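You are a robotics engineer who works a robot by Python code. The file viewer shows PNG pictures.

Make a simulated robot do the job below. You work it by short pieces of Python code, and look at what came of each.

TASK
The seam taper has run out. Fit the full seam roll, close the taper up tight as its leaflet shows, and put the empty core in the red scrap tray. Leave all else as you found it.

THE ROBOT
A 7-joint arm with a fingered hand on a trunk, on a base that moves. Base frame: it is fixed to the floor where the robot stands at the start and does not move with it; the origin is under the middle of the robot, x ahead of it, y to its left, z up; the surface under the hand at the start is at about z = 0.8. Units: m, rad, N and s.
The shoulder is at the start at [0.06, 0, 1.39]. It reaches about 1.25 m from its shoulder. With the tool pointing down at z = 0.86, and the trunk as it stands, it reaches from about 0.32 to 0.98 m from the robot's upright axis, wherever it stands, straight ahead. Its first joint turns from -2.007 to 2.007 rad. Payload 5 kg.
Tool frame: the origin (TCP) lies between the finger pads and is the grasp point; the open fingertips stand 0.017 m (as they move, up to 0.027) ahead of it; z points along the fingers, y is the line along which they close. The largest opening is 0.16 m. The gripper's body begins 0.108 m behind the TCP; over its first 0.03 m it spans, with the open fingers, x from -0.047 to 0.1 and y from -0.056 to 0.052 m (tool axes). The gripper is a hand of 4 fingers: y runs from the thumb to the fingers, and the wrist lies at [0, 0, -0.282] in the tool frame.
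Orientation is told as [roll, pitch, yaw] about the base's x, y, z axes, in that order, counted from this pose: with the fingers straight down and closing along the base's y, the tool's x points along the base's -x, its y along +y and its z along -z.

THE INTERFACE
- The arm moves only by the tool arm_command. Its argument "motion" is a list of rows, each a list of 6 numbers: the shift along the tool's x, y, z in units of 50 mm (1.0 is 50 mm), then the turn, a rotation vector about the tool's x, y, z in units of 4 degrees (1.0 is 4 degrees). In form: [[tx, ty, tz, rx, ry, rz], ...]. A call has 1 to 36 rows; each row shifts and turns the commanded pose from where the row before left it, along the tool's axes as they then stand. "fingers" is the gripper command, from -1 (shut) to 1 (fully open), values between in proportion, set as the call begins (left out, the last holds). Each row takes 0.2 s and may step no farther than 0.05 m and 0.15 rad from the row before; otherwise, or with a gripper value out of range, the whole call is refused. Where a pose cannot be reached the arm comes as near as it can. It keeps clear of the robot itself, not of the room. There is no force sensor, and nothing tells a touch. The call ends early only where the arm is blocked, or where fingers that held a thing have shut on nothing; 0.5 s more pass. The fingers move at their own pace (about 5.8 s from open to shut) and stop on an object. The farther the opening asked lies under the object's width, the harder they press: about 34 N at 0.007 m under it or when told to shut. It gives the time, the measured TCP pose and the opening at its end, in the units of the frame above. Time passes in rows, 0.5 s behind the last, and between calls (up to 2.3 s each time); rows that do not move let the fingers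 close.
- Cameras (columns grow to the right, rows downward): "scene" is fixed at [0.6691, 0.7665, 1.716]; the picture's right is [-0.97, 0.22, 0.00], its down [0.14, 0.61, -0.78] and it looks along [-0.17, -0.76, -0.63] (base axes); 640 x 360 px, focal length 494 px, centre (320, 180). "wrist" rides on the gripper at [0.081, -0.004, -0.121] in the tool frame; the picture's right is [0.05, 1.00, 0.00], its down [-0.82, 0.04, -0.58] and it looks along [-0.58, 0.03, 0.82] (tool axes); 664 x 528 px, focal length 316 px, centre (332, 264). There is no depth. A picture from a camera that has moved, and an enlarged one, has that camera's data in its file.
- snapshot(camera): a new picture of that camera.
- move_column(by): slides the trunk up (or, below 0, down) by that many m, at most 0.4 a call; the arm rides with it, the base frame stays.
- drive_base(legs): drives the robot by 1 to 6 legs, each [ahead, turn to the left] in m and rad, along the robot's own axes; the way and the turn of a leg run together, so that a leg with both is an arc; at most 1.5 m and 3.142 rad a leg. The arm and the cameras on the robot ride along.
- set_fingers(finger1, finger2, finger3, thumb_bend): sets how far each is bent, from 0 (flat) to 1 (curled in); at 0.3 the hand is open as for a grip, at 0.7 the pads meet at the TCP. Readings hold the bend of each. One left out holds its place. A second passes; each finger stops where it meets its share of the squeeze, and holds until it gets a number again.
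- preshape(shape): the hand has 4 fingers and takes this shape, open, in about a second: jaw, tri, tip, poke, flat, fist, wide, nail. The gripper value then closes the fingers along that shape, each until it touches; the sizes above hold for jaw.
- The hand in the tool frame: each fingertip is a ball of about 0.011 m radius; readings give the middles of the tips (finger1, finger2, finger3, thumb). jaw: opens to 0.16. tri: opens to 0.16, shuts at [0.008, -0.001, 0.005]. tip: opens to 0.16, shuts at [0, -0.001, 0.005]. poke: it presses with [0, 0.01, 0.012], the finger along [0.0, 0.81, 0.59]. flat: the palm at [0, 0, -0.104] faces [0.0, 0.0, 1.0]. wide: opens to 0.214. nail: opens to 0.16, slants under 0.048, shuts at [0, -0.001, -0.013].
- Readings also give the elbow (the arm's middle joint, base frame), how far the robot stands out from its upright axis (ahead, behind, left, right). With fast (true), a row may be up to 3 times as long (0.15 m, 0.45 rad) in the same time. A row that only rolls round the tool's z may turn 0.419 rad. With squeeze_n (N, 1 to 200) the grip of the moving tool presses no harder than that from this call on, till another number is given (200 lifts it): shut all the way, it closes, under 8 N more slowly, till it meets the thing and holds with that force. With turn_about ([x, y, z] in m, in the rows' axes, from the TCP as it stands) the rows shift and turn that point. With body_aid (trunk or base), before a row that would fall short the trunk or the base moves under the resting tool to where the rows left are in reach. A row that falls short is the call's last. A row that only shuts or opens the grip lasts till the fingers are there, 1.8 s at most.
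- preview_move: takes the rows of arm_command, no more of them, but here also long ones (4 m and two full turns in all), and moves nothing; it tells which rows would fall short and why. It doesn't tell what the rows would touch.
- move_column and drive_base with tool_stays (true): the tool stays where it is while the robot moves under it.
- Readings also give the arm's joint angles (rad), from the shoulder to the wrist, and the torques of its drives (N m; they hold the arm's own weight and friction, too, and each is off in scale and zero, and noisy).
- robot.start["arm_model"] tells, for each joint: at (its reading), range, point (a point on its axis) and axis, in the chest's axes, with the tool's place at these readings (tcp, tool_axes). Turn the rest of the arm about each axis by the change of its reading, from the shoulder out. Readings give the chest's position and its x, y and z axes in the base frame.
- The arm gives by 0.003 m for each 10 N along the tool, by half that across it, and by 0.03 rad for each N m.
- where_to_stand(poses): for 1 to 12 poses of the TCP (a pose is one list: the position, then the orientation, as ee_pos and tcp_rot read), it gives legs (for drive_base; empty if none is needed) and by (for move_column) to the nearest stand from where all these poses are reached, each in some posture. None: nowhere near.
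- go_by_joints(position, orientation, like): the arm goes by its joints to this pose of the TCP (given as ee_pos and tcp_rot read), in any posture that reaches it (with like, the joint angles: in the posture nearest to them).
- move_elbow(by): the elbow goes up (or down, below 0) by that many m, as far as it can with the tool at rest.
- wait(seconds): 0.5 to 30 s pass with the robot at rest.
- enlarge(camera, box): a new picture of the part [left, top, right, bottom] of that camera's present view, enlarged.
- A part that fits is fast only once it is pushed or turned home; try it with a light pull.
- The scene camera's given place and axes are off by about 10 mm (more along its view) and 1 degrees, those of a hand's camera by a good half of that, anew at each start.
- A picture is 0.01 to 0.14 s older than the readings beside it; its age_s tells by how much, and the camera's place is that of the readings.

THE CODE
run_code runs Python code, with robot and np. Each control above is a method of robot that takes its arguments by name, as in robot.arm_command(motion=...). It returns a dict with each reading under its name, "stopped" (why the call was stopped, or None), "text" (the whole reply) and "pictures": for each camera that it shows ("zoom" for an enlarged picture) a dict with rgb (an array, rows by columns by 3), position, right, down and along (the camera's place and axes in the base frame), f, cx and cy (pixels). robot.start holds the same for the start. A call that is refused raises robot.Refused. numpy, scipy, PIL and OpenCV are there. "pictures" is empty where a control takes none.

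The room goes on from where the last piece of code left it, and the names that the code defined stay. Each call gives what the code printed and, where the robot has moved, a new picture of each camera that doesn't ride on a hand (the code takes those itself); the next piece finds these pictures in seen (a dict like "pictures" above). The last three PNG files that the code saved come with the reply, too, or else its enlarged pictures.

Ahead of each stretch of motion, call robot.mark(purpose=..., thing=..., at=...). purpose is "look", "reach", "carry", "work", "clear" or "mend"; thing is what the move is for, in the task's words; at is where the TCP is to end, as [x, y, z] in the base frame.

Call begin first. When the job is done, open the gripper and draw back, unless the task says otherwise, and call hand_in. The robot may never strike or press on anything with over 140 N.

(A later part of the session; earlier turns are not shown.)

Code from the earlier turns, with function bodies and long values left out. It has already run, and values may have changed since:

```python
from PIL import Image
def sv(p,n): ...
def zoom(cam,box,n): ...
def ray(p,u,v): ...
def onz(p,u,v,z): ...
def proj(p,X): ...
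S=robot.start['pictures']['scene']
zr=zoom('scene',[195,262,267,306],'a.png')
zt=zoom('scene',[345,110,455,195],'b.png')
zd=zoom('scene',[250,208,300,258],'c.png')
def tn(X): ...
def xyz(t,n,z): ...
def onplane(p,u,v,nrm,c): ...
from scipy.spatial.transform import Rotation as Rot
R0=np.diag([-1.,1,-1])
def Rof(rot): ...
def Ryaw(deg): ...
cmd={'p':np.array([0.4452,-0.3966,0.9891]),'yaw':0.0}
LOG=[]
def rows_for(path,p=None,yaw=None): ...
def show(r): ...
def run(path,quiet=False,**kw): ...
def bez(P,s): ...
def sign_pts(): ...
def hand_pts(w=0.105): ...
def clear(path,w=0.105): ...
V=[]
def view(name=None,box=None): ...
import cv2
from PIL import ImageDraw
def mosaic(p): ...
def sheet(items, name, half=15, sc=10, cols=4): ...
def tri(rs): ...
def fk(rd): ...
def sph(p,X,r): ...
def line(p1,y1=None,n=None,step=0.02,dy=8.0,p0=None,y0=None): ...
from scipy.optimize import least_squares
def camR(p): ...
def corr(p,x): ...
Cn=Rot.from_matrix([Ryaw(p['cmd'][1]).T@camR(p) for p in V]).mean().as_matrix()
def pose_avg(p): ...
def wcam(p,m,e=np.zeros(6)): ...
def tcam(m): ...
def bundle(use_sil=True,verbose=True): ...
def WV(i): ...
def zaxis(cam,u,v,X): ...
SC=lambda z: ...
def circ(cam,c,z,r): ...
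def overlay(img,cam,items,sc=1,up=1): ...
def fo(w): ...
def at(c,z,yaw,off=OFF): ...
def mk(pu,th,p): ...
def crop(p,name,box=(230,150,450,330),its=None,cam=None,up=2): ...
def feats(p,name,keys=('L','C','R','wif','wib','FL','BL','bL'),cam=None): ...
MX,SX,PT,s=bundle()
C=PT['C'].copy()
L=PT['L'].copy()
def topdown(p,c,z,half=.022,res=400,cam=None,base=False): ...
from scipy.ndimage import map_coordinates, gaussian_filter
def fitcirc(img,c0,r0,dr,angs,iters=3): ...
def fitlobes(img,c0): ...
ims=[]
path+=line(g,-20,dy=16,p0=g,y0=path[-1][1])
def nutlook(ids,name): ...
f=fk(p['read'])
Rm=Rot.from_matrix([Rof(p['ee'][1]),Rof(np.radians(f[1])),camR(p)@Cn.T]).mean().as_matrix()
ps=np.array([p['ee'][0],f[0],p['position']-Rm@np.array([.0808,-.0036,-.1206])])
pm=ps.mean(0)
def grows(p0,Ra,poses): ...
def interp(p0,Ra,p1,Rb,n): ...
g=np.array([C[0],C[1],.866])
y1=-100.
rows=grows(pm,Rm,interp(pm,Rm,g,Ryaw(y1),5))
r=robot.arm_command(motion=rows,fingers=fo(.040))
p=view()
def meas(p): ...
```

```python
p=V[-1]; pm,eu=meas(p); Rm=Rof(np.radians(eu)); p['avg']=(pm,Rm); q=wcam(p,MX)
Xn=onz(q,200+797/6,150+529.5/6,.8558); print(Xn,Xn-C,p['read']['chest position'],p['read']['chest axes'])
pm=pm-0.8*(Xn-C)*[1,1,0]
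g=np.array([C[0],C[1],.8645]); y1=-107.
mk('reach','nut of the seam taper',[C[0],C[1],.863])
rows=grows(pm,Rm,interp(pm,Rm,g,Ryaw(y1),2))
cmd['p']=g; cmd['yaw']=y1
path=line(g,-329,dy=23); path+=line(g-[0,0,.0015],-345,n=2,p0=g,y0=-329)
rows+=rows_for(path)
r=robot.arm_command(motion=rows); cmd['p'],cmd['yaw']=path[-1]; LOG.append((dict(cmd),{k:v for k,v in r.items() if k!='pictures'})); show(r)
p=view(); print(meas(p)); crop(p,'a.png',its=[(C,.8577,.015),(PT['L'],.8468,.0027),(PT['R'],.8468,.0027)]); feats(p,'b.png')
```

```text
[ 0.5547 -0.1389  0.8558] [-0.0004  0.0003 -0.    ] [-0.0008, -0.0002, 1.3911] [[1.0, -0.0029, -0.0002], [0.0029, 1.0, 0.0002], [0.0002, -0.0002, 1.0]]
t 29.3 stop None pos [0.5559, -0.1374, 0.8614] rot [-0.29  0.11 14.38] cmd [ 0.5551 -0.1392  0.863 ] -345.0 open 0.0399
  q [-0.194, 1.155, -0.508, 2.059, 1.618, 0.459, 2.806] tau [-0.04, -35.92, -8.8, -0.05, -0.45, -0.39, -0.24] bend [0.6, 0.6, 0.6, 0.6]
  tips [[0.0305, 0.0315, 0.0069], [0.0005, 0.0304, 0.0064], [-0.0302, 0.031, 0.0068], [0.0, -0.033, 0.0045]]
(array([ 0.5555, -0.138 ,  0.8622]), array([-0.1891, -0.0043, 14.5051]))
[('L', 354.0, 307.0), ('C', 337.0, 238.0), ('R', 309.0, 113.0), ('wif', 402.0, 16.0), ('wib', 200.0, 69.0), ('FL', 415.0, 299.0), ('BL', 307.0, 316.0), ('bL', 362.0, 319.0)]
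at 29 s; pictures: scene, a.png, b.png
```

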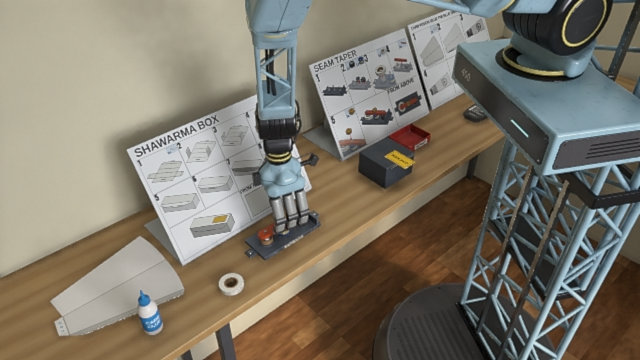

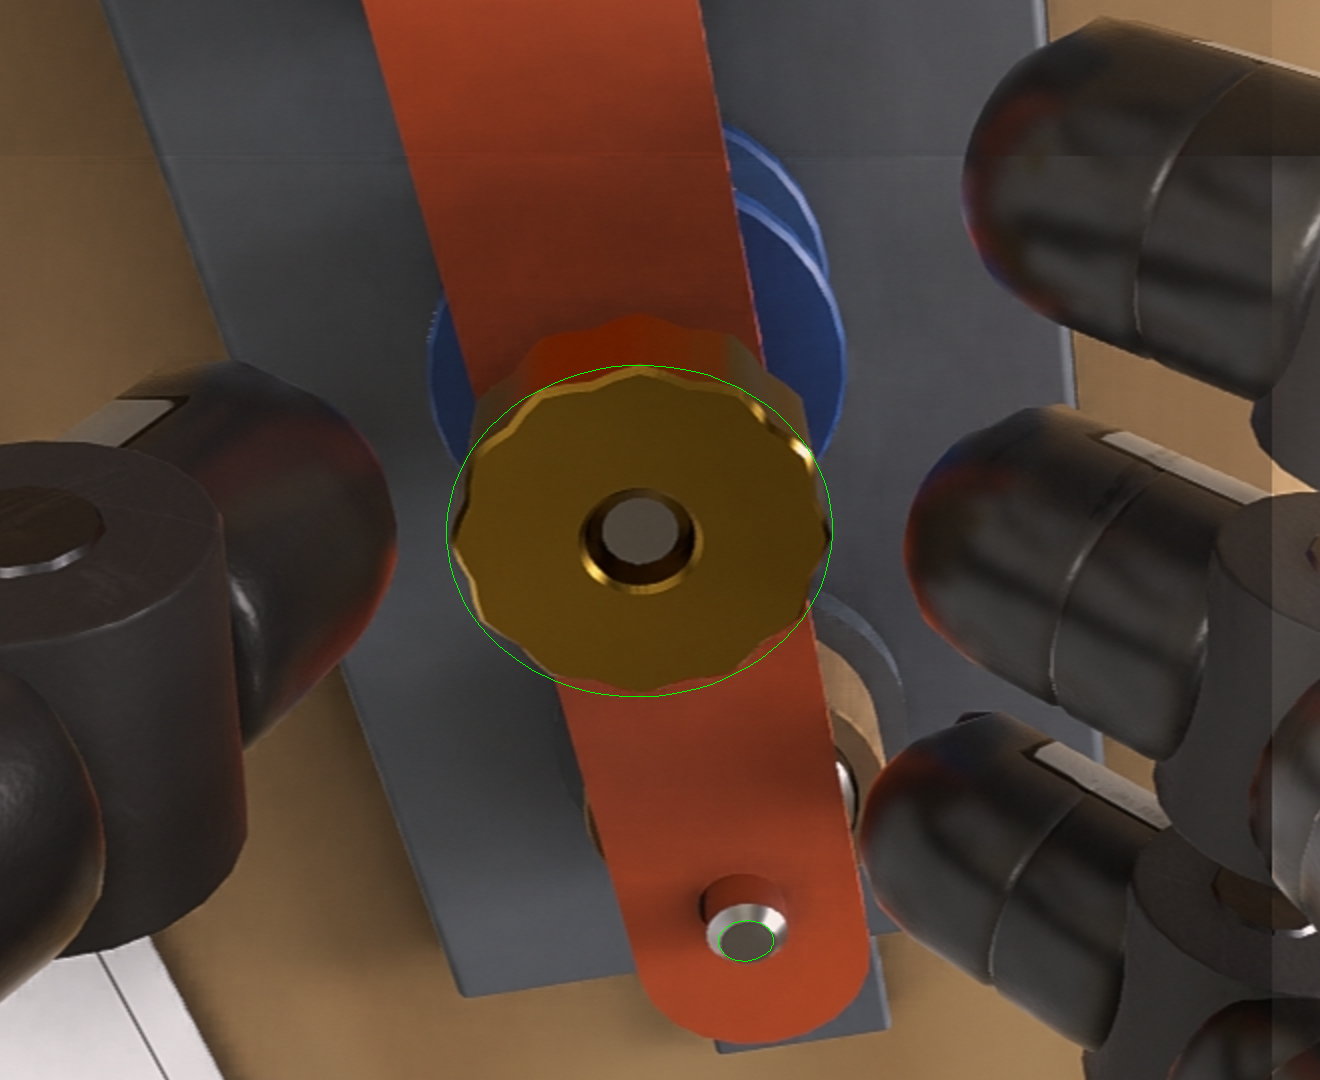

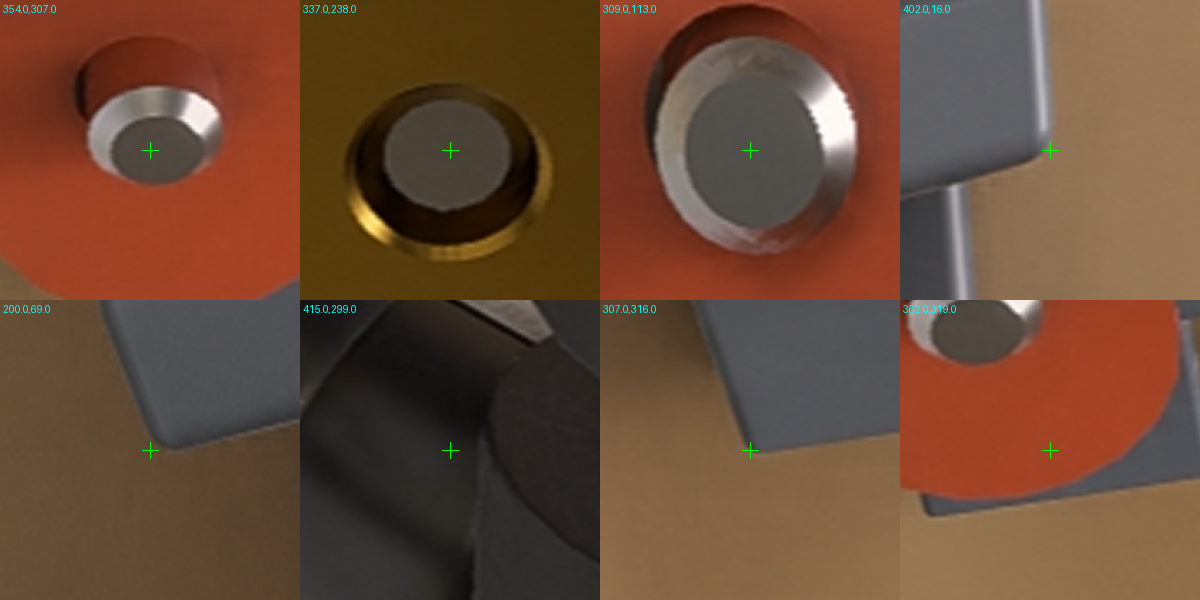

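```python
g=cmd['p']+[0,-.0005,.0002]
mk('work','unscrew the nut',g)
run([(g,-345)]*3+line(g,-135,dy=14,p0=g),fingers=fo(.025),squeeze_n=12)
p=view(); print(meas(p)); crop(p,'a.png',its=[(C,.8577,.015),(PT['L'],.8468,.0027),(PT['R'],.8468,.0027)]); zoom('scene',[262,200,310,227],'b.png');
```

```text
t 34.0 stop None pos [0.555, -0.1393, 0.8636] rot [  -0.11    0.11 -135.28] cmd [ 0.5551 -0.1397  0.8632] -135.0 open 0.0249
  q [-0.332, 1.241, -0.67, 2.058, 1.674, 0.634, -0.831] tau [-0.26, -35.22, -13.51, 0.22, -0.32, -0.51, -0.18] bend [0.64, 0.64, 0.64, 0.64]
  tips [[0.0297, 0.0217, 0.0057], [-0.0002, 0.0236, 0.0066], [-0.0305, 0.0235, 0.0059], [-0.0005, -0.0243, 0.0044]]
(array([ 0.5552, -0.1384,  0.8636]), array([  -0.0724,    0.1309, -135.2178]))
at 34 s; pictures: scene, a.png, b.png
```

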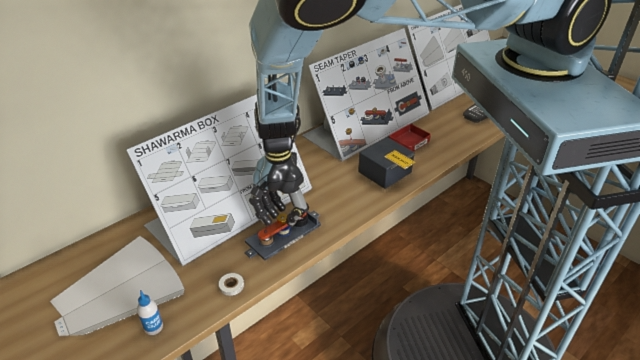

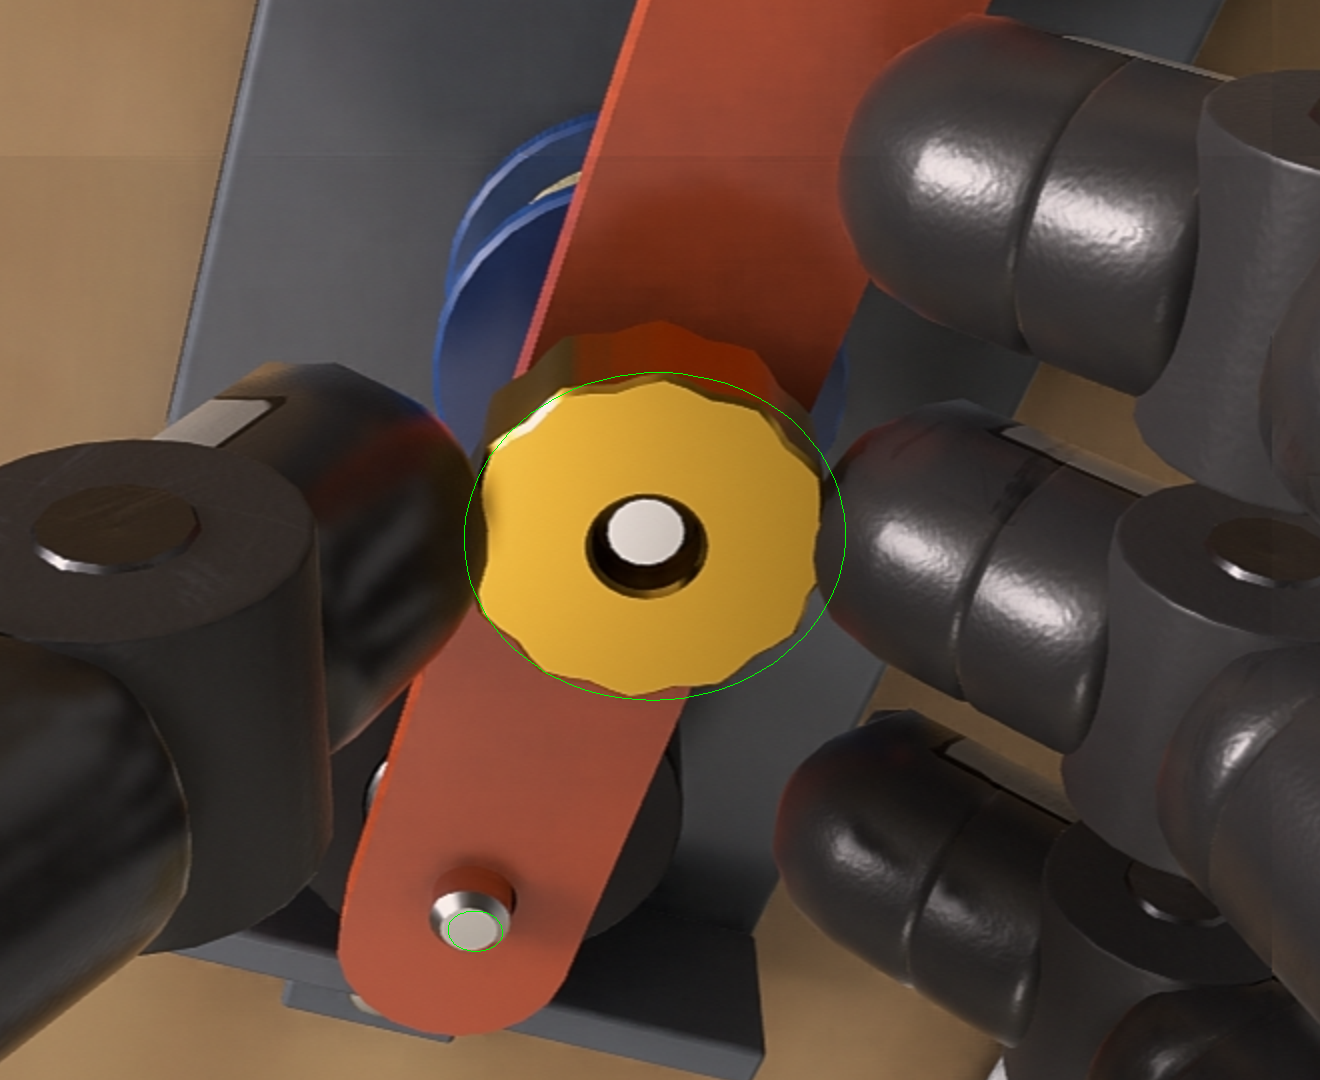

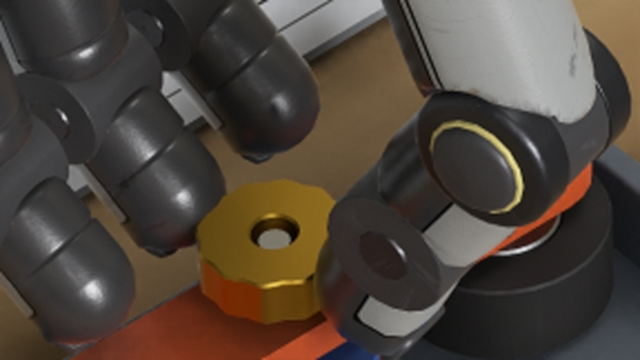

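```python
run(line(cmd['p'],-15,dy=15))
p=view(); print(meas(p)); zoom('wrist',[290,195,400,283],'a.png'); zoom('scene',[262,200,310,227],'b.png');
```

```text
t 36.1 stop None pos [0.5552, -0.1401, 0.8643] rot [  0.     0.17 -15.07] cmd [ 0.5551 -0.1397  0.8632] -15.0 open 0.0236
  q [-0.443, 1.339, -0.799, 2.058, 1.73, 0.785, -2.896] tau [-1.74, -34.41, -13.2, -0.39, -0.14, 0.09, -0.01] bend [0.65, 0.63, 0.64, 0.64]
  tips [[0.03, 0.0214, 0.0061], [-0.0002, 0.0236, 0.0066], [-0.0301, 0.0219, 0.0063], [-0.0005, -0.0243, 0.0044]]
(array([ 0.5545, -0.14  ,  0.8637]), array([ -0.0009,   0.1427, -15.0687]))
at 36 s; pictures: scene, a.png, b.png
```

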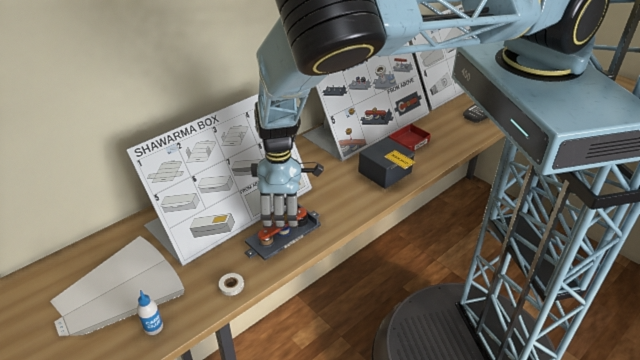

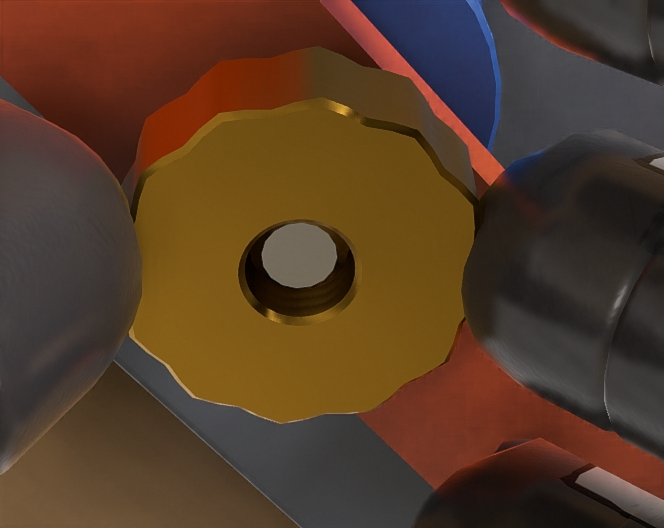

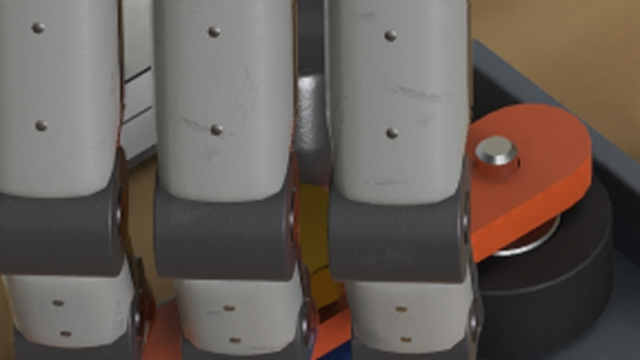

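```python
g=cmd['p']+[0,0,.003]
mk('work','lift the nut off its stud',g)
run(line(g,n=2)); p=view(); print(meas(p)); zoom('wrist',[290,195,400,283],'a.png'); zoom('scene',[262,200,310,227],'b.png');
```

```text
t 37.0 stop None pos [0.5555, -0.1393, 0.8648] rot [ -0.11   0.06 -15.24] cmd [ 0.5551 -0.1397  0.8662] -15.0 open 0.0248
  q [-0.445, 1.335, -0.799, 2.059, 1.726, 0.784, -2.889] tau [-1.64, -35.6, -14.86, 0.62, -0.4, 0.01, 0.0] bend [0.65, 0.64, 0.64, 0.64]
  tips [[0.03, 0.0214, 0.0061], [-0.0002, 0.0236, 0.0066], [-0.0299, 0.0229, 0.0063], [-0.0005, -0.0243, 0.0044]]
(array([ 0.555 , -0.1388,  0.8647]), array([ -0.0528,   0.1061, -15.2792]))
at 37 s; pictures: scene, a.png, b.png
```

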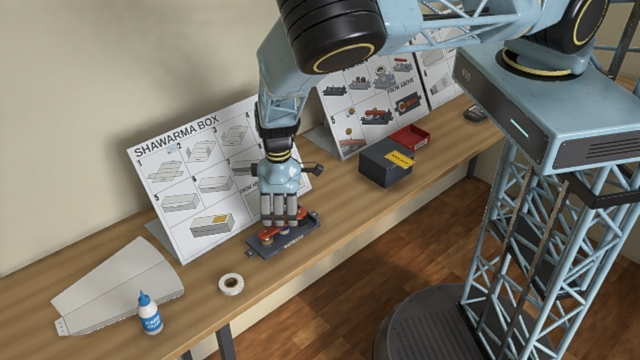

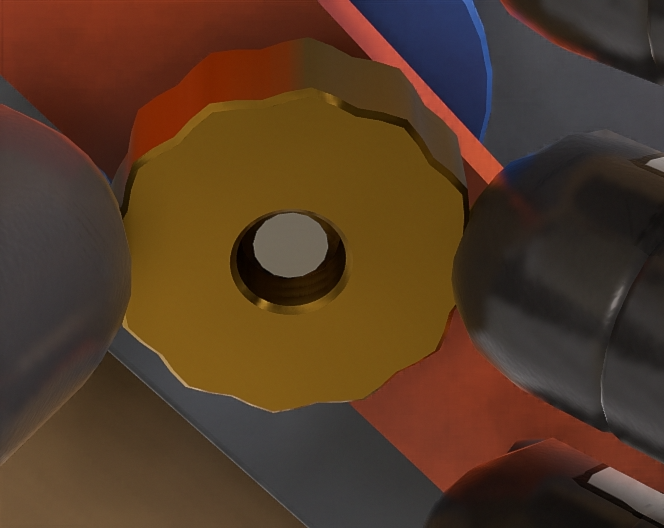

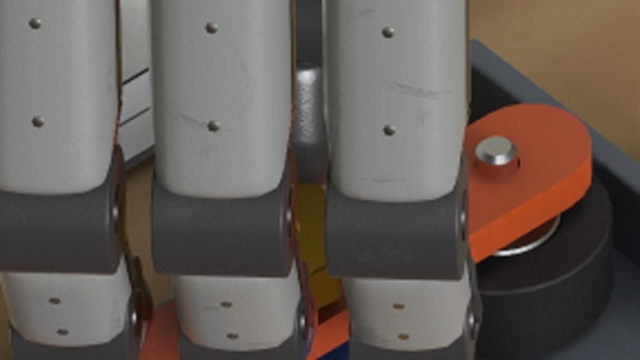

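```python
XY=cmd['p'][:2].copy()
def P3(z): return np.array([XY[0],XY[1],z])
def rewind(z,y1,w=.039):
    y0=cmd['yaw']; sg=np.sign(y1-y0)
    mk('reach','nut of the seam taper, for the next stroke',P3(z))
    path=line(P3(z),y0,n=3)+line(P3(z),y1,dy=23.5,p0=P3(z),y0=y0)
    return run(path,fingers=fo(w))
def stroke(y1,dz,what,w=.025,sq=12,dy=17):
    y0=cmd['yaw']; z=cmd['p'][2]; sg=np.sign(y1-y0); ym=(y0+y1)/2
    mk('work',what,P3(z+dz))
    path=[(P3(z),y0)]*3+line(P3(z),ym-4*sg,dy=dy)+[(P3(z+dz/2),ym+4*sg)]+line(P3(z+dz/2),y1-8*sg,dy=dy,p0=P3(z+dz/2),y0=ym+4*sg)+[(P3(z+dz),y1)]
    return run(path,fingers=fo(w),squeeze_n=sq)
r=rewind(.8634,-350); p=view(); print(meas(p)); zoom('wrist',[290,195,400,283],'a.png')
if not r['stopped'] and meas(p)[0][2]>.8615:
    stroke(-15,.0008,'unscrew the nut'); p=view(); print(meas(p)); zoom('wrist',[290,195,400,283],'b.png')
```

```text
t 42.9 stop None pos [0.5544, -0.1393, 0.8627] rot [-0.34  0.11  9.28] cmd [ 0.5551 -0.1397  0.8634] -350.0 open 0.038
  q [-0.148, 1.131, -0.459, 2.061, 1.588, 0.408, 2.897] tau [-0.95, -37.3, -8.17, -1.08, -0.21, -0.09, -0.1] bend [0.6, 0.6, 0.61, 0.61]
  tips [[0.0297, 0.0302, 0.0057], [-0.0005, 0.0302, 0.0065], [-0.0299, 0.03, 0.0061], [0.0005, -0.0321, 0.0038]]
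(array([ 0.5541, -0.1391,  0.863 ]), array([-0.2337,  0.0794,  9.3191]))
t 49.2 stop None pos [0.555, -0.14, 0.8645] rot [  0.17   0.06 -15.36] cmd [ 0.5551 -0.1397  0.8642] -15 open 0.0251
  q [-0.333, 1.243, -0.674, 2.058, 1.676, 0.639, -2.925] tau [-0.46, -36.99, -12.02, -1.48, -0.14, 0.29, -0.28] bend [0.65, 0.63, 0.65, 0.64]
  tips [[0.0307, 0.0222, 0.0056], [-0.0004, 0.0227, 0.0064], [-0.0306, 0.0218, 0.0062], [-0.0005, -0.0247, 0.0043]]
(array([ 0.5549, -0.14  ,  0.8648]), array([  0.1934,   0.0798, -15.3386]))
at 49 s; pictures: scene, a.png, b.png
```

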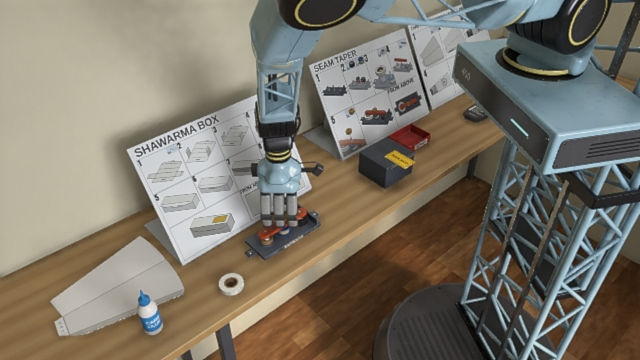

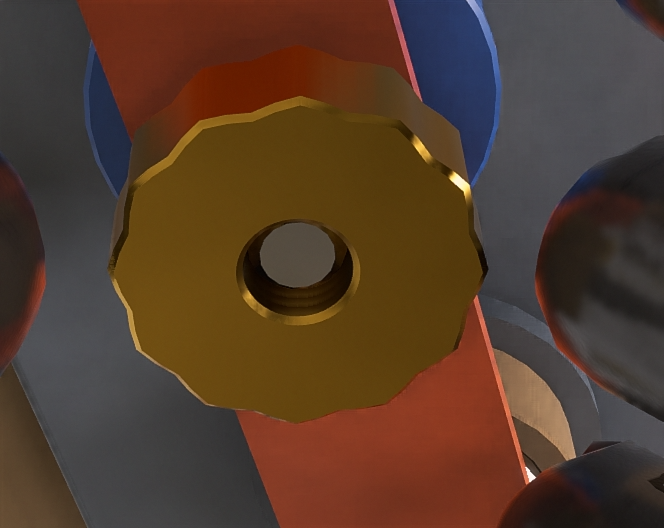

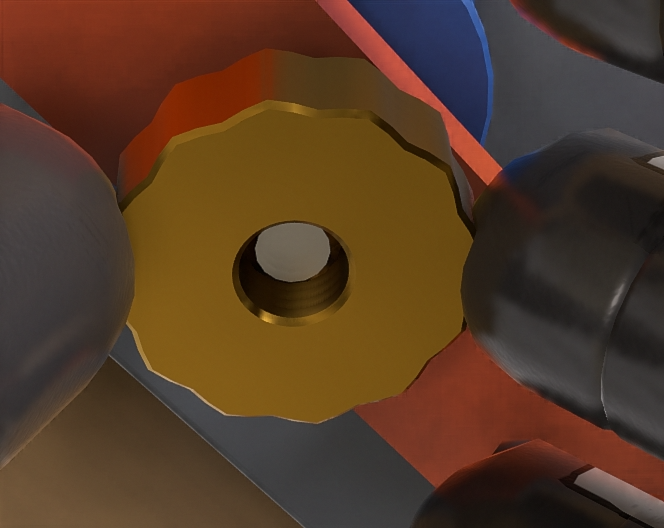

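```python
g=cmd['p']+[0,0,.003]
mk('work','lift the nut off its stud',g)
run(line(g,n=2)); p=view(); print(meas(p)); zoom('wrist',[290,195,400,283],'a.png');
```

```text
t 50.1 stop None pos [0.5544, -0.1397, 0.868] rot [  0.11   0.11 -15.47] cmd [ 0.5551 -0.1397  0.8672] -15.0 open 0.0254
  q [-0.333, 1.237, -0.675, 2.061, 1.67, 0.637, -2.92] tau [-1.7, -35.75, -12.48, 0.03, -0.49, -0.24, -0.05] bend [0.64, 0.63, 0.64, 0.63]
  tips [[0.0307, 0.0222, 0.0056], [0.0001, 0.0238, 0.0069], [-0.0306, 0.0218, 0.0062], [-0.0005, -0.0247, 0.0043]]
(array([ 0.5546, -0.1402,  0.8681]), array([  0.1384,   0.0583, -15.4844]))
at 50 s; pictures: scene, a.png
```

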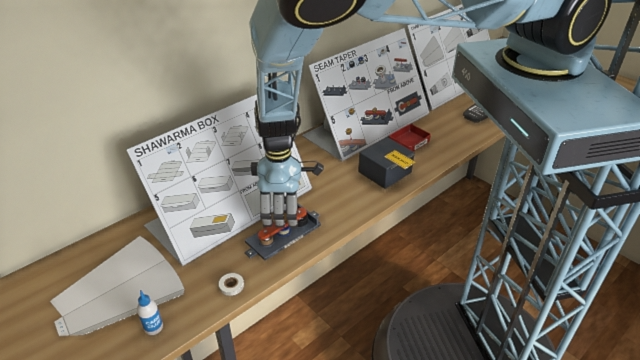

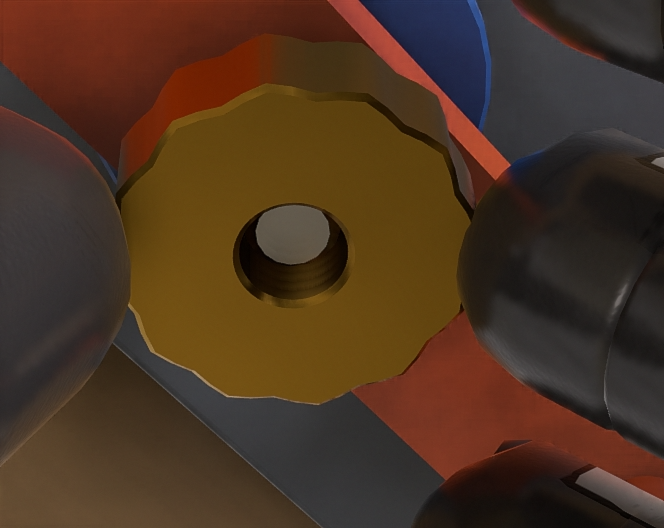

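```python
r=rewind(.8634,-350); p=view(); print(meas(p)); zoom('wrist',[290,195,400,283],'a.png')
if not r['stopped'] and meas(p)[0][2]>.8615:
    stroke(-15,.0024,'unscrew the nut'); p=view(); print(meas(p)); zoom('wrist',[290,195,400,283],'b.png')
```

```text
t 54.9 stop None pos [0.5543, -0.1407, 0.8628] rot [-0.23  0.06  9.63] cmd [ 0.5551 -0.1397  0.8634] -350.0 open 0.0394
  q [-0.148, 1.131, -0.461, 2.059, 1.587, 0.41, 2.894] tau [-1.25, -35.59, -8.55, -1.16, -0.29, 0.1, 0.03] bend [0.61, 0.6, 0.61, 0.6]
  tips [[0.0297, 0.0288, 0.0063], [-0.0001, 0.0305, 0.0061], [-0.0304, 0.0307, 0.006], [0.0002, -0.0316, 0.0034]]
(array([ 0.555 , -0.1397,  0.8631]), array([-0.2485,  0.0001,  9.6421]))
t 61.2 stop None pos [0.5549, -0.14, 0.8658] rot [  0.    -0.11 -14.95] cmd [ 0.5551 -0.1397  0.8658] -15 open 0.0255
  q [-0.344, 1.244, -0.684, 2.061, 1.679, 0.644, -2.932] tau [-0.62, -36.11, -11.93, -0.27, -0.34, 0.09, -0.2] bend [0.64, 0.63, 0.64, 0.64]
  tips [[0.03, 0.0225, 0.0062], [0.0005, 0.0241, 0.0063], [-0.0297, 0.023, 0.0061], [0.0002, -0.0243, 0.0043]]
(array([ 0.5552, -0.1403,  0.8655]), array([ -0.0312,  -0.138 , -14.8483]))
at 61 s; pictures: scene, a.png, b.png
```

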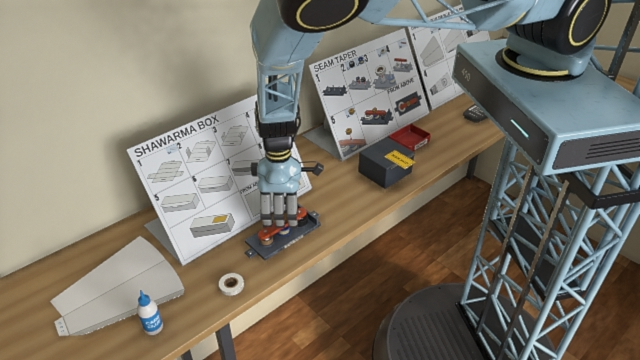

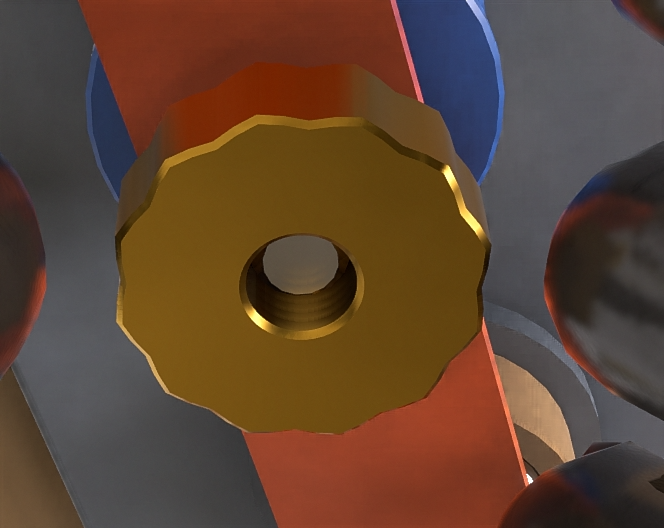

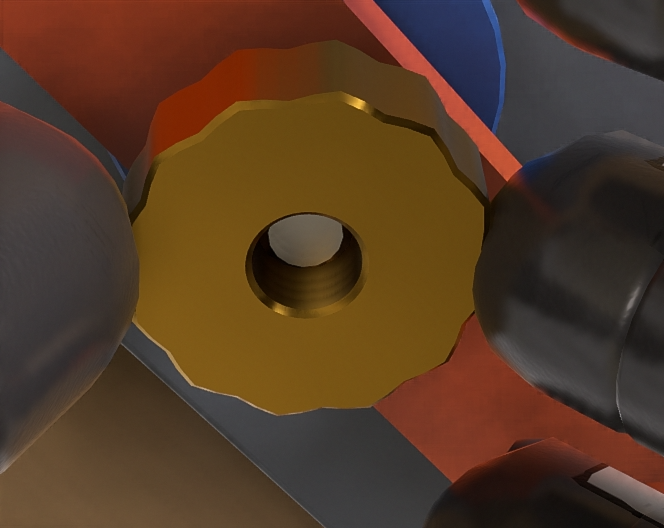

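```python
ZB=[290,195,400,283]
def pair(a,b,name='a.png'):
    Image.fromarray(np.hstack([a['rgb'],b['rgb']])).save(name)
def wz(box=ZB): return robot.enlarge(camera='wrist',box=box)['pictures']['zoom']
def cyc(z,dz=.002):
    r=rewind(z,-350); p=view(); print(meas(p)); a=wz()
    if not r['stopped'] and meas(p)[0][2]>.8615:
        stroke(-15,dz,'unscrew the nut',dy=20); p=view(); print(meas(p)); pair(a,wz())
cyc(.8636)
```

```text
t 67.1 stop None pos [0.5547, -0.1384, 0.8622] rot [-0.23  0.    9.51] cmd [ 0.5551 -0.1397  0.8636] -350.0 open 0.0396
  q [-0.154, 1.138, -0.463, 2.054, 1.585, 0.415, 2.904] tau [-1.27, -36.83, -7.15, -2.09, -0.33, -0.26, -0.19] bend [0.6, 0.6, 0.6, 0.6]
  tips [[0.0301, 0.0297, 0.0057], [-0.0003, 0.0292, 0.0058], [-0.0299, 0.0295, 0.0057], [0.0004, -0.0322, 0.0041]]
(array([ 0.5551, -0.1385,  0.8628]), array([-0.1891,  0.049 ,  9.5051]))
t 72.8 stop None pos [0.5542, -0.1389, 0.8663] rot [ -0.11   0.17 -15.24] cmd [ 0.5551 -0.1397  0.8656] -15 open 0.0256
  q [-0.538, 1.443, -0.915, 2.059, 1.782, 0.932, -2.854] tau [-2.82, -33.79, -15.7, 1.3, -0.57, -0.14, -0.15] bend [0.64, 0.63, 0.64, 0.64]
  tips [[0.0299, 0.0227, 0.0053], [-0.0004, 0.0236, 0.007], [-0.0301, 0.023, 0.0059], [0.0003, -0.0262, 0.004]]
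(array([ 0.5546, -0.1392,  0.8654]), array([ -0.1461,   0.1422, -15.2087]))
at 73 s; pictures: scene, a.png
```

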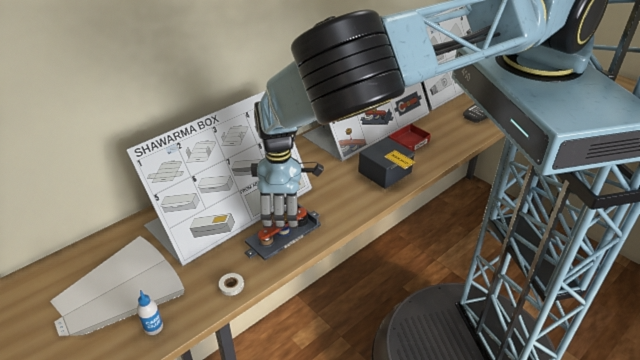

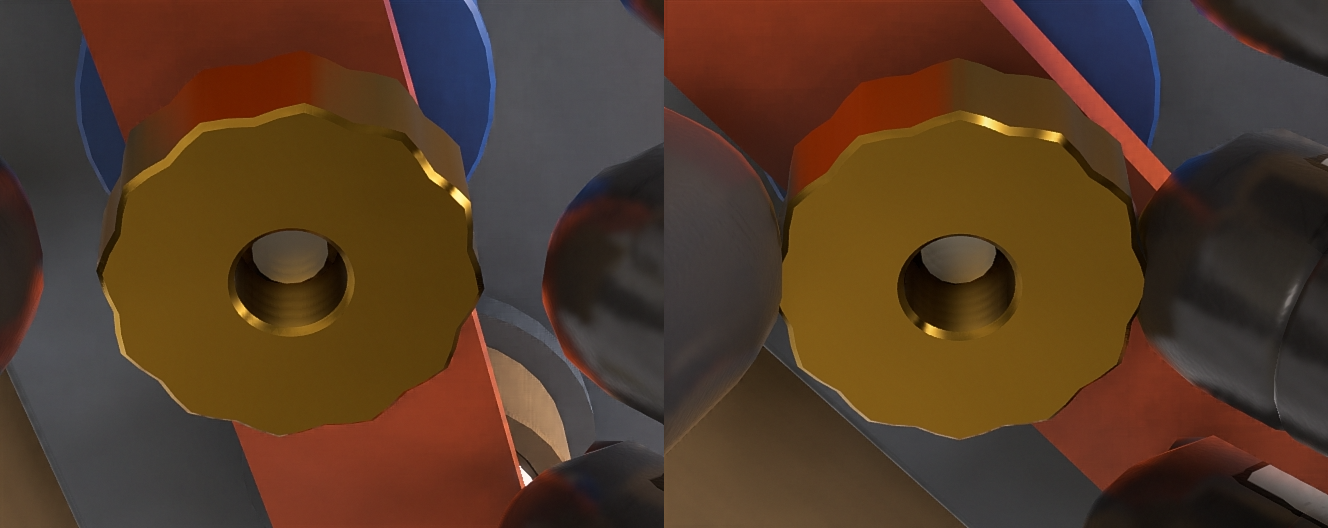

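```python
def cyc(z,dz=.002):
    r=rewind(z,-350); p=view(); print(meas(p)); a=wz()
    if not r['stopped'] and meas(p)[0][2]>.8615:
        stroke(-15,dz,'unscrew the nut',dy=17); p=view(); print(meas(p)); pair(a,wz())
cyc(.8640)
```

```text
t 78.1 stop None pos [0.554, -0.1387, 0.865] rot [-0.23  0.11  9.51] cmd [ 0.5551 -0.1397  0.864 ] -350.0 open 0.0386
  q [-0.208, 1.161, -0.527, 2.061, 1.614, 0.476, 2.902] tau [-0.7, -35.75, -9.99, -2.23, -0.09, -0.33, -0.26] bend [0.6, 0.6, 0.6, 0.61]
  tips [[0.0306, 0.0299, 0.0065], [0.0005, 0.0296, 0.0063], [-0.0296, 0.0295, 0.0059], [-0.0005, -0.0322, 0.0046]]
(array([ 0.5534, -0.1392,  0.8645]), array([-0.1898,  0.1271,  9.5094]))
t 83.9 stop None pos [0.5564, -0.1382, 0.8661] rot [  0.11   0.17 -14.9 ] cmd [ 0.5551 -0.1397  0.866 ] -15 open 0.025
  q [-0.487, 1.384, -0.853, 2.058, 1.751, 0.855, -2.878] tau [1.11, -34.07, -14.97, 3.02, -0.33, 0.01, -0.1] bend [0.64, 0.64, 0.64, 0.64]
  tips [[0.0301, 0.0232, 0.0068], [-0.001, 0.0229, 0.0059], [-0.0303, 0.0229, 0.0057], [0.0001, -0.025, 0.003]]
(array([ 0.5553, -0.1386,  0.8657]), array([  0.1062,   0.1987, -15.0009]))
at 84 s; pictures: scene, a.png
```

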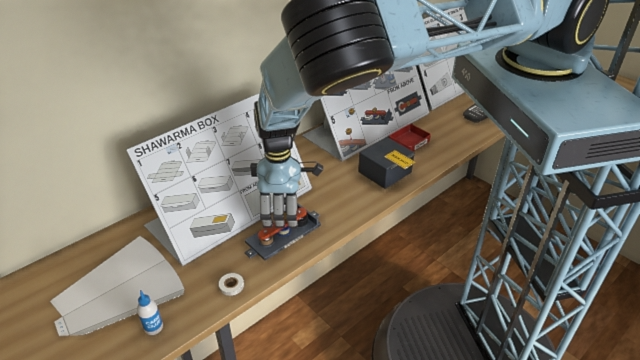

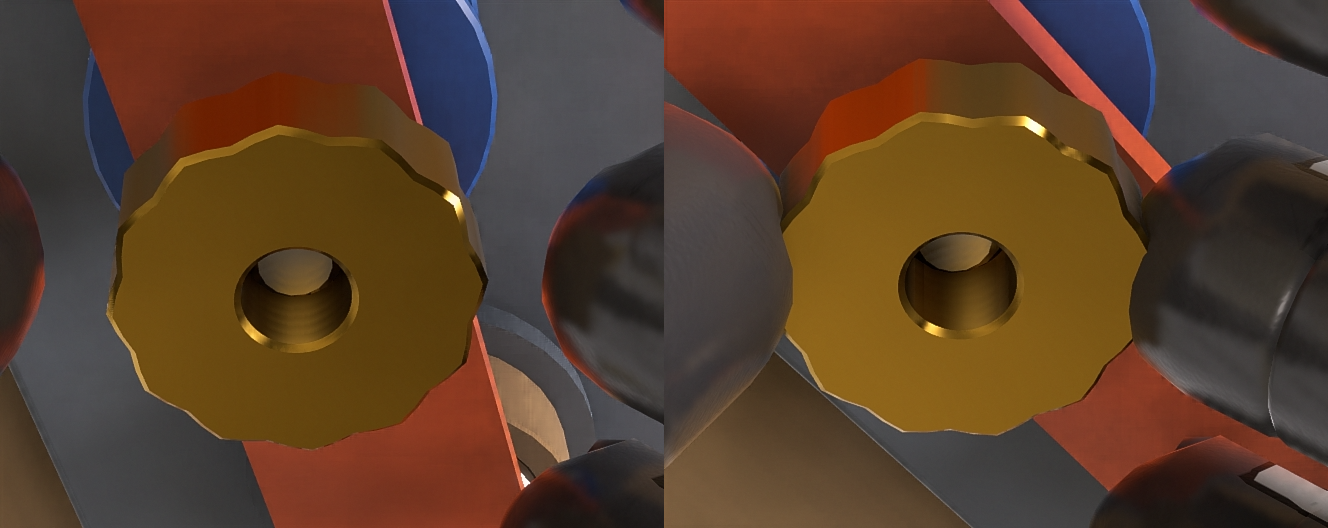

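```python
g=cmd['p']+[0,0,.003]
mk('work','lift the nut off its stud',g)
run(line(g,n=3)); p=view(); print(meas(p)); zoom('wrist',[290,195,400,283],'a.png');zoom('scene',[262,200,310,227],'b.png');
```

```text
t 85.1 stop None pos [0.5548, -0.1392, 0.8692] rot [  0.11   0.11 -15.3 ] cmd [ 0.5551 -0.1397  0.869 ] -15.0 open 0.0265
  q [-0.489, 1.375, -0.857, 2.063, 1.747, 0.855, -2.875] tau [-1.59, -34.72, -14.12, 0.93, -0.54, -0.03, -0.09] bend [0.65, 0.63, 0.65, 0.63]
  tips [[0.0299, 0.0225, 0.0068], [-0.0009, 0.0239, 0.0069], [-0.0297, 0.0206, 0.0069], [-0.0001, -0.0238, 0.0032]]
(array([ 0.5548, -0.1392,  0.8693]), array([  0.1575,   0.0924, -15.303 ]))
at 85 s; pictures: scene, a.png, b.png
```

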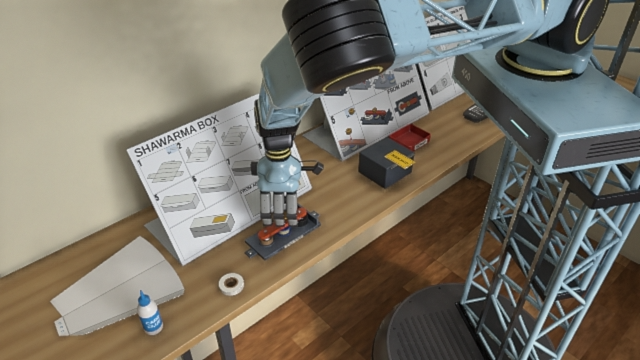

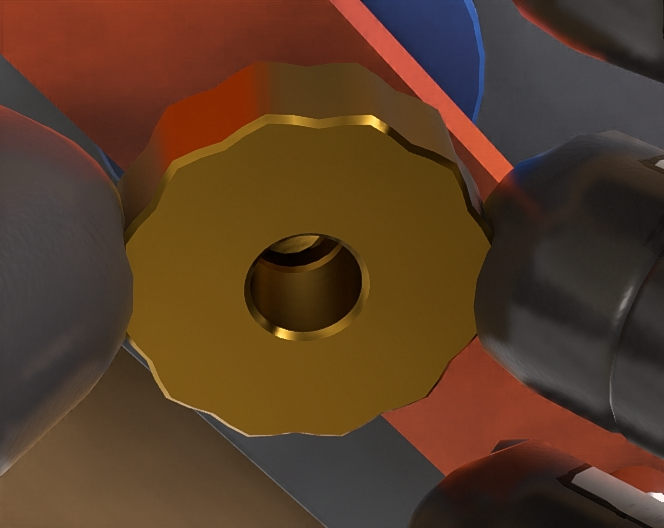

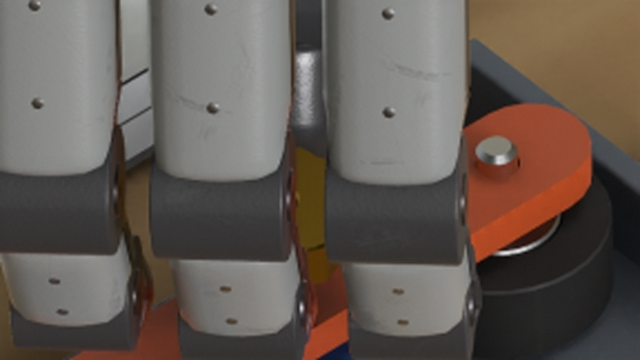

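```python
for uv,z in [((256,335),.8),((143,262),.8),((368,262),.8),((451,101),.83),((364,58),.83),((275,106),.83),((365,155),.83)]: print(uv,tn(onz(SC(zt),*uv,z)))
print('edge',tn(onz(SC(S),330,232,.8)),tn(onz(SC(zr),520,284,.8)))
def arc(p1,y1,up,down,zc,step=.022,slow=.005,p0=None,y0=None):
    # straight up by `up`, a rounded move through height zc, straight down the last `down`
    p0=cmd['p'] if p0 is None else np.array(p0); y0=cmd['yaw'] if y0 is None else y0; p1=np.array(p1,float)
    a=p0+[0,0,up]; b=p1+[0,0,down]; path=line(a,y0,step=slow,p0=p0,y0=y0) if up>0 else []
    Pc=[a,[a[0],a[1],zc],[b[0],b[1],zc],b]
    ss=np.linspace(0,1,200); pts=np.array([bez(Pc,s_) for s_ in ss]); d=np.r_[0,np.cumsum(np.linalg.norm(np.diff(pts,axis=0),axis=1))]
    n=int(max(np.ceil(d[-1]/step*1.25),np.ceil(abs(y1-y0)/8.3),2))
    for i in range(1,n+1):
        u=i/n; w=u-0.5*np.sin(2*np.pi*u)/(2*np.pi)
        path.append((bez(Pc,np.interp(w*d[-1],d,ss)),y0+(y1-y0)*u))
    if down>0: path+=line(p1,y1,step=slow,p0=b,y0=y1)
    return path
NUTP=xyz(.243,.345,.8192)
path=arc(NUTP,-85,.010,.012,.915); print(len(path),clear(path,.07).min()); 
for q,y in path: print(tn(q),round(y))
print(robot.preview_move(motion=rows_for(path))['text'])
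```

```text
(256, 335) [0.0886 0.3404 0.8   ]
(143, 262) [0.0865 0.4477 0.8   ]
(368, 262) [-0.0294  0.341   0.8   ]
(451, 101) [-0.1972  0.403   0.83  ]
(364, 58) [-0.1965  0.4861  0.83  ]
(275, 106) [-0.095  0.488  0.83 ]
(365, 155) [-0.0942  0.4011  0.83  ]
edge [0.3221 0.3201 0.8   ] [0.5865 0.2836 0.8   ]
19 0.042664337894724194
[0.4143 0.395  0.8723] -15
[0.4143 0.395  0.8757] -15
[0.4143 0.395  0.879 ] -15
[0.4112 0.394  0.887 ] -20
[0.4029 0.3916 0.8932] -26
[0.3902 0.3879 0.8979] -31
[0.3731 0.3829 0.9009] -37
[0.3522 0.3768 0.9018] -42
[0.3288 0.37   0.9   ] -47
[0.3049 0.363  0.895 ] -53
[0.2828 0.3566 0.8867] -58
[0.2649 0.3514 0.8754] -63
[0.2528 0.3479 0.8626] -69
[0.2463 0.346  0.8503] -74
[0.2437 0.3452 0.84  ] -80
[0.243  0.345  0.8312] -85
[0.243  0.345  0.8272] -85
[0.243  0.345  0.8232] -85
[0.243  0.345  0.8192] -85
every row is in reach
fingertips at the last pose, as now bent (base frame): [[0.401, -0.149, 0.813], [0.405, -0.178, 0.812], [0.405, -0.208, 0.813], [0.357, -0.182, 0.816]]
at 85 s; pictures: scene
```

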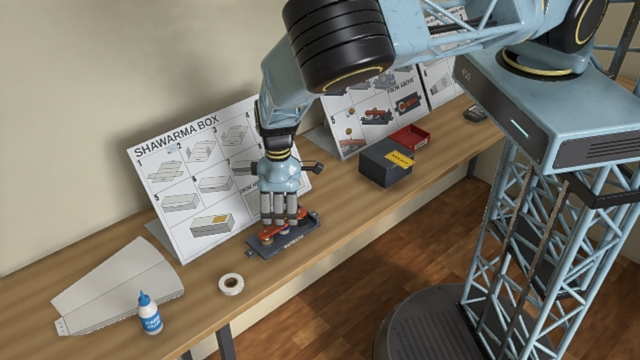

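```python
mk('carry','nut of the seam taper',NUTP)
run(path); p=view('a.png'); print(meas(p)); zoom('wrist',ZB,'b.png')
zq=zoom('scene',[240,175,380,255],'c.png');
```

```text
t 89.3 stop None pos [0.3817, -0.1806, 0.8191] rot [ -0.17  -0.06 -84.97] cmd [ 0.3814 -0.1806  0.8192] -85.0 open 0.0241
  q [-0.253, 1.424, -0.663, 2.307, 2.168, 0.827, -2.313] tau [0.17, -30.44, -10.44, 4.76, 0.02, 0.03, 0.01] bend [0.65, 0.63, 0.65, 0.64]
  tips [[0.0296, 0.0209, 0.0062], [-0.0009, 0.0239, 0.0069], [-0.0297, 0.0206, 0.0069], [0.0002, -0.0252, 0.0038]]
(array([ 0.3811, -0.1801,  0.8192]), array([ -0.0951,  -0.0102, -84.8996]))
at 89 s; pictures: scene, a.png, b.png, c.png
```

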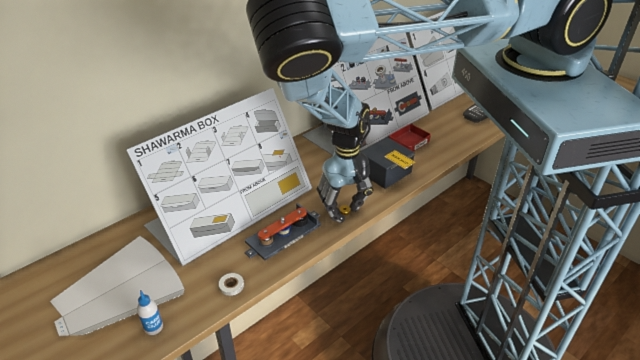

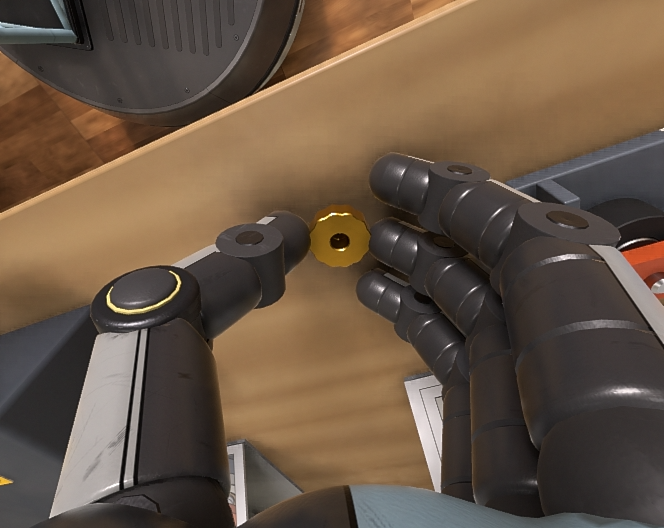

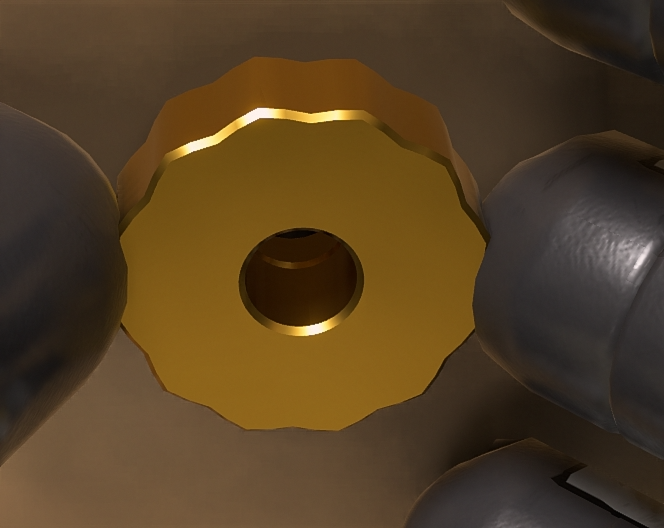

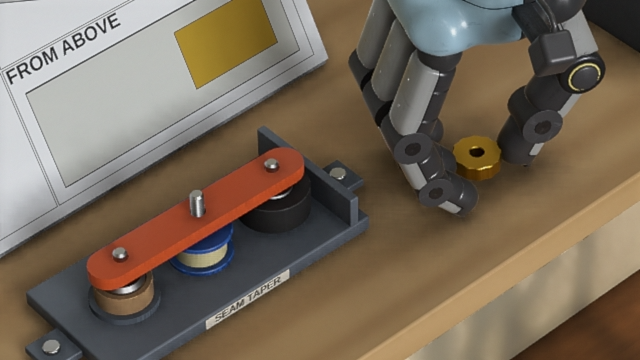

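```python
ze=zoom('scene',[250,203,314,239],'c.png')
R_=PT['R']; U=(L-R_); U[2]=0; U/=np.linalg.norm(U); Wn=np.array([U[1],-U[0],0]); BANG=np.degrees(np.arctan2(U[1],U[0])); print(BANG)
def stadium(c,ang,z,hl=.0585,r=.0112):
    u=np.array([np.cos(np.radians(ang)),np.sin(np.radians(ang)),0]); w=np.array([-u[1],u[0],0]); th=np.linspace(-np.pi/2,np.pi/2,20)[:,None]
    a=hl*u+r*(np.cos(th)*u+np.sin(th)*w); pts=np.vstack([a,-a,a[:1]]); return pts+[c[0],c[1],z]
its=[(C,.826,.0185),(C,.8235,.0185),(L,.827,.0165),(L,.8145,.0165),(L,.8145,.020),(L,.830,.012)]
cam=SC(zd); im=overlay(zd['rgb'],cam,its,up=2); d=ImageDraw.Draw(im)
for z in (.8422,.8342): d.line([tuple(x) for x in proj(cam,stadium(C,BANG,z))*2],fill=(0,255,255))
im.save('a.png')
cam=WV(3); im=overlay(mosaic(V[3]),cam,its[:1],sc=3,up=2); d=ImageDraw.Draw(im); d.line([tuple(x) for x in proj(cam,stadium(C,BANG,.8422))*6],fill=(0,255,255)); im.crop((1700,150,2400,1800)).save('b.png')
```

```text
29.149362168403187
at 89 s; pictures: c.png, a.png, b.png
```

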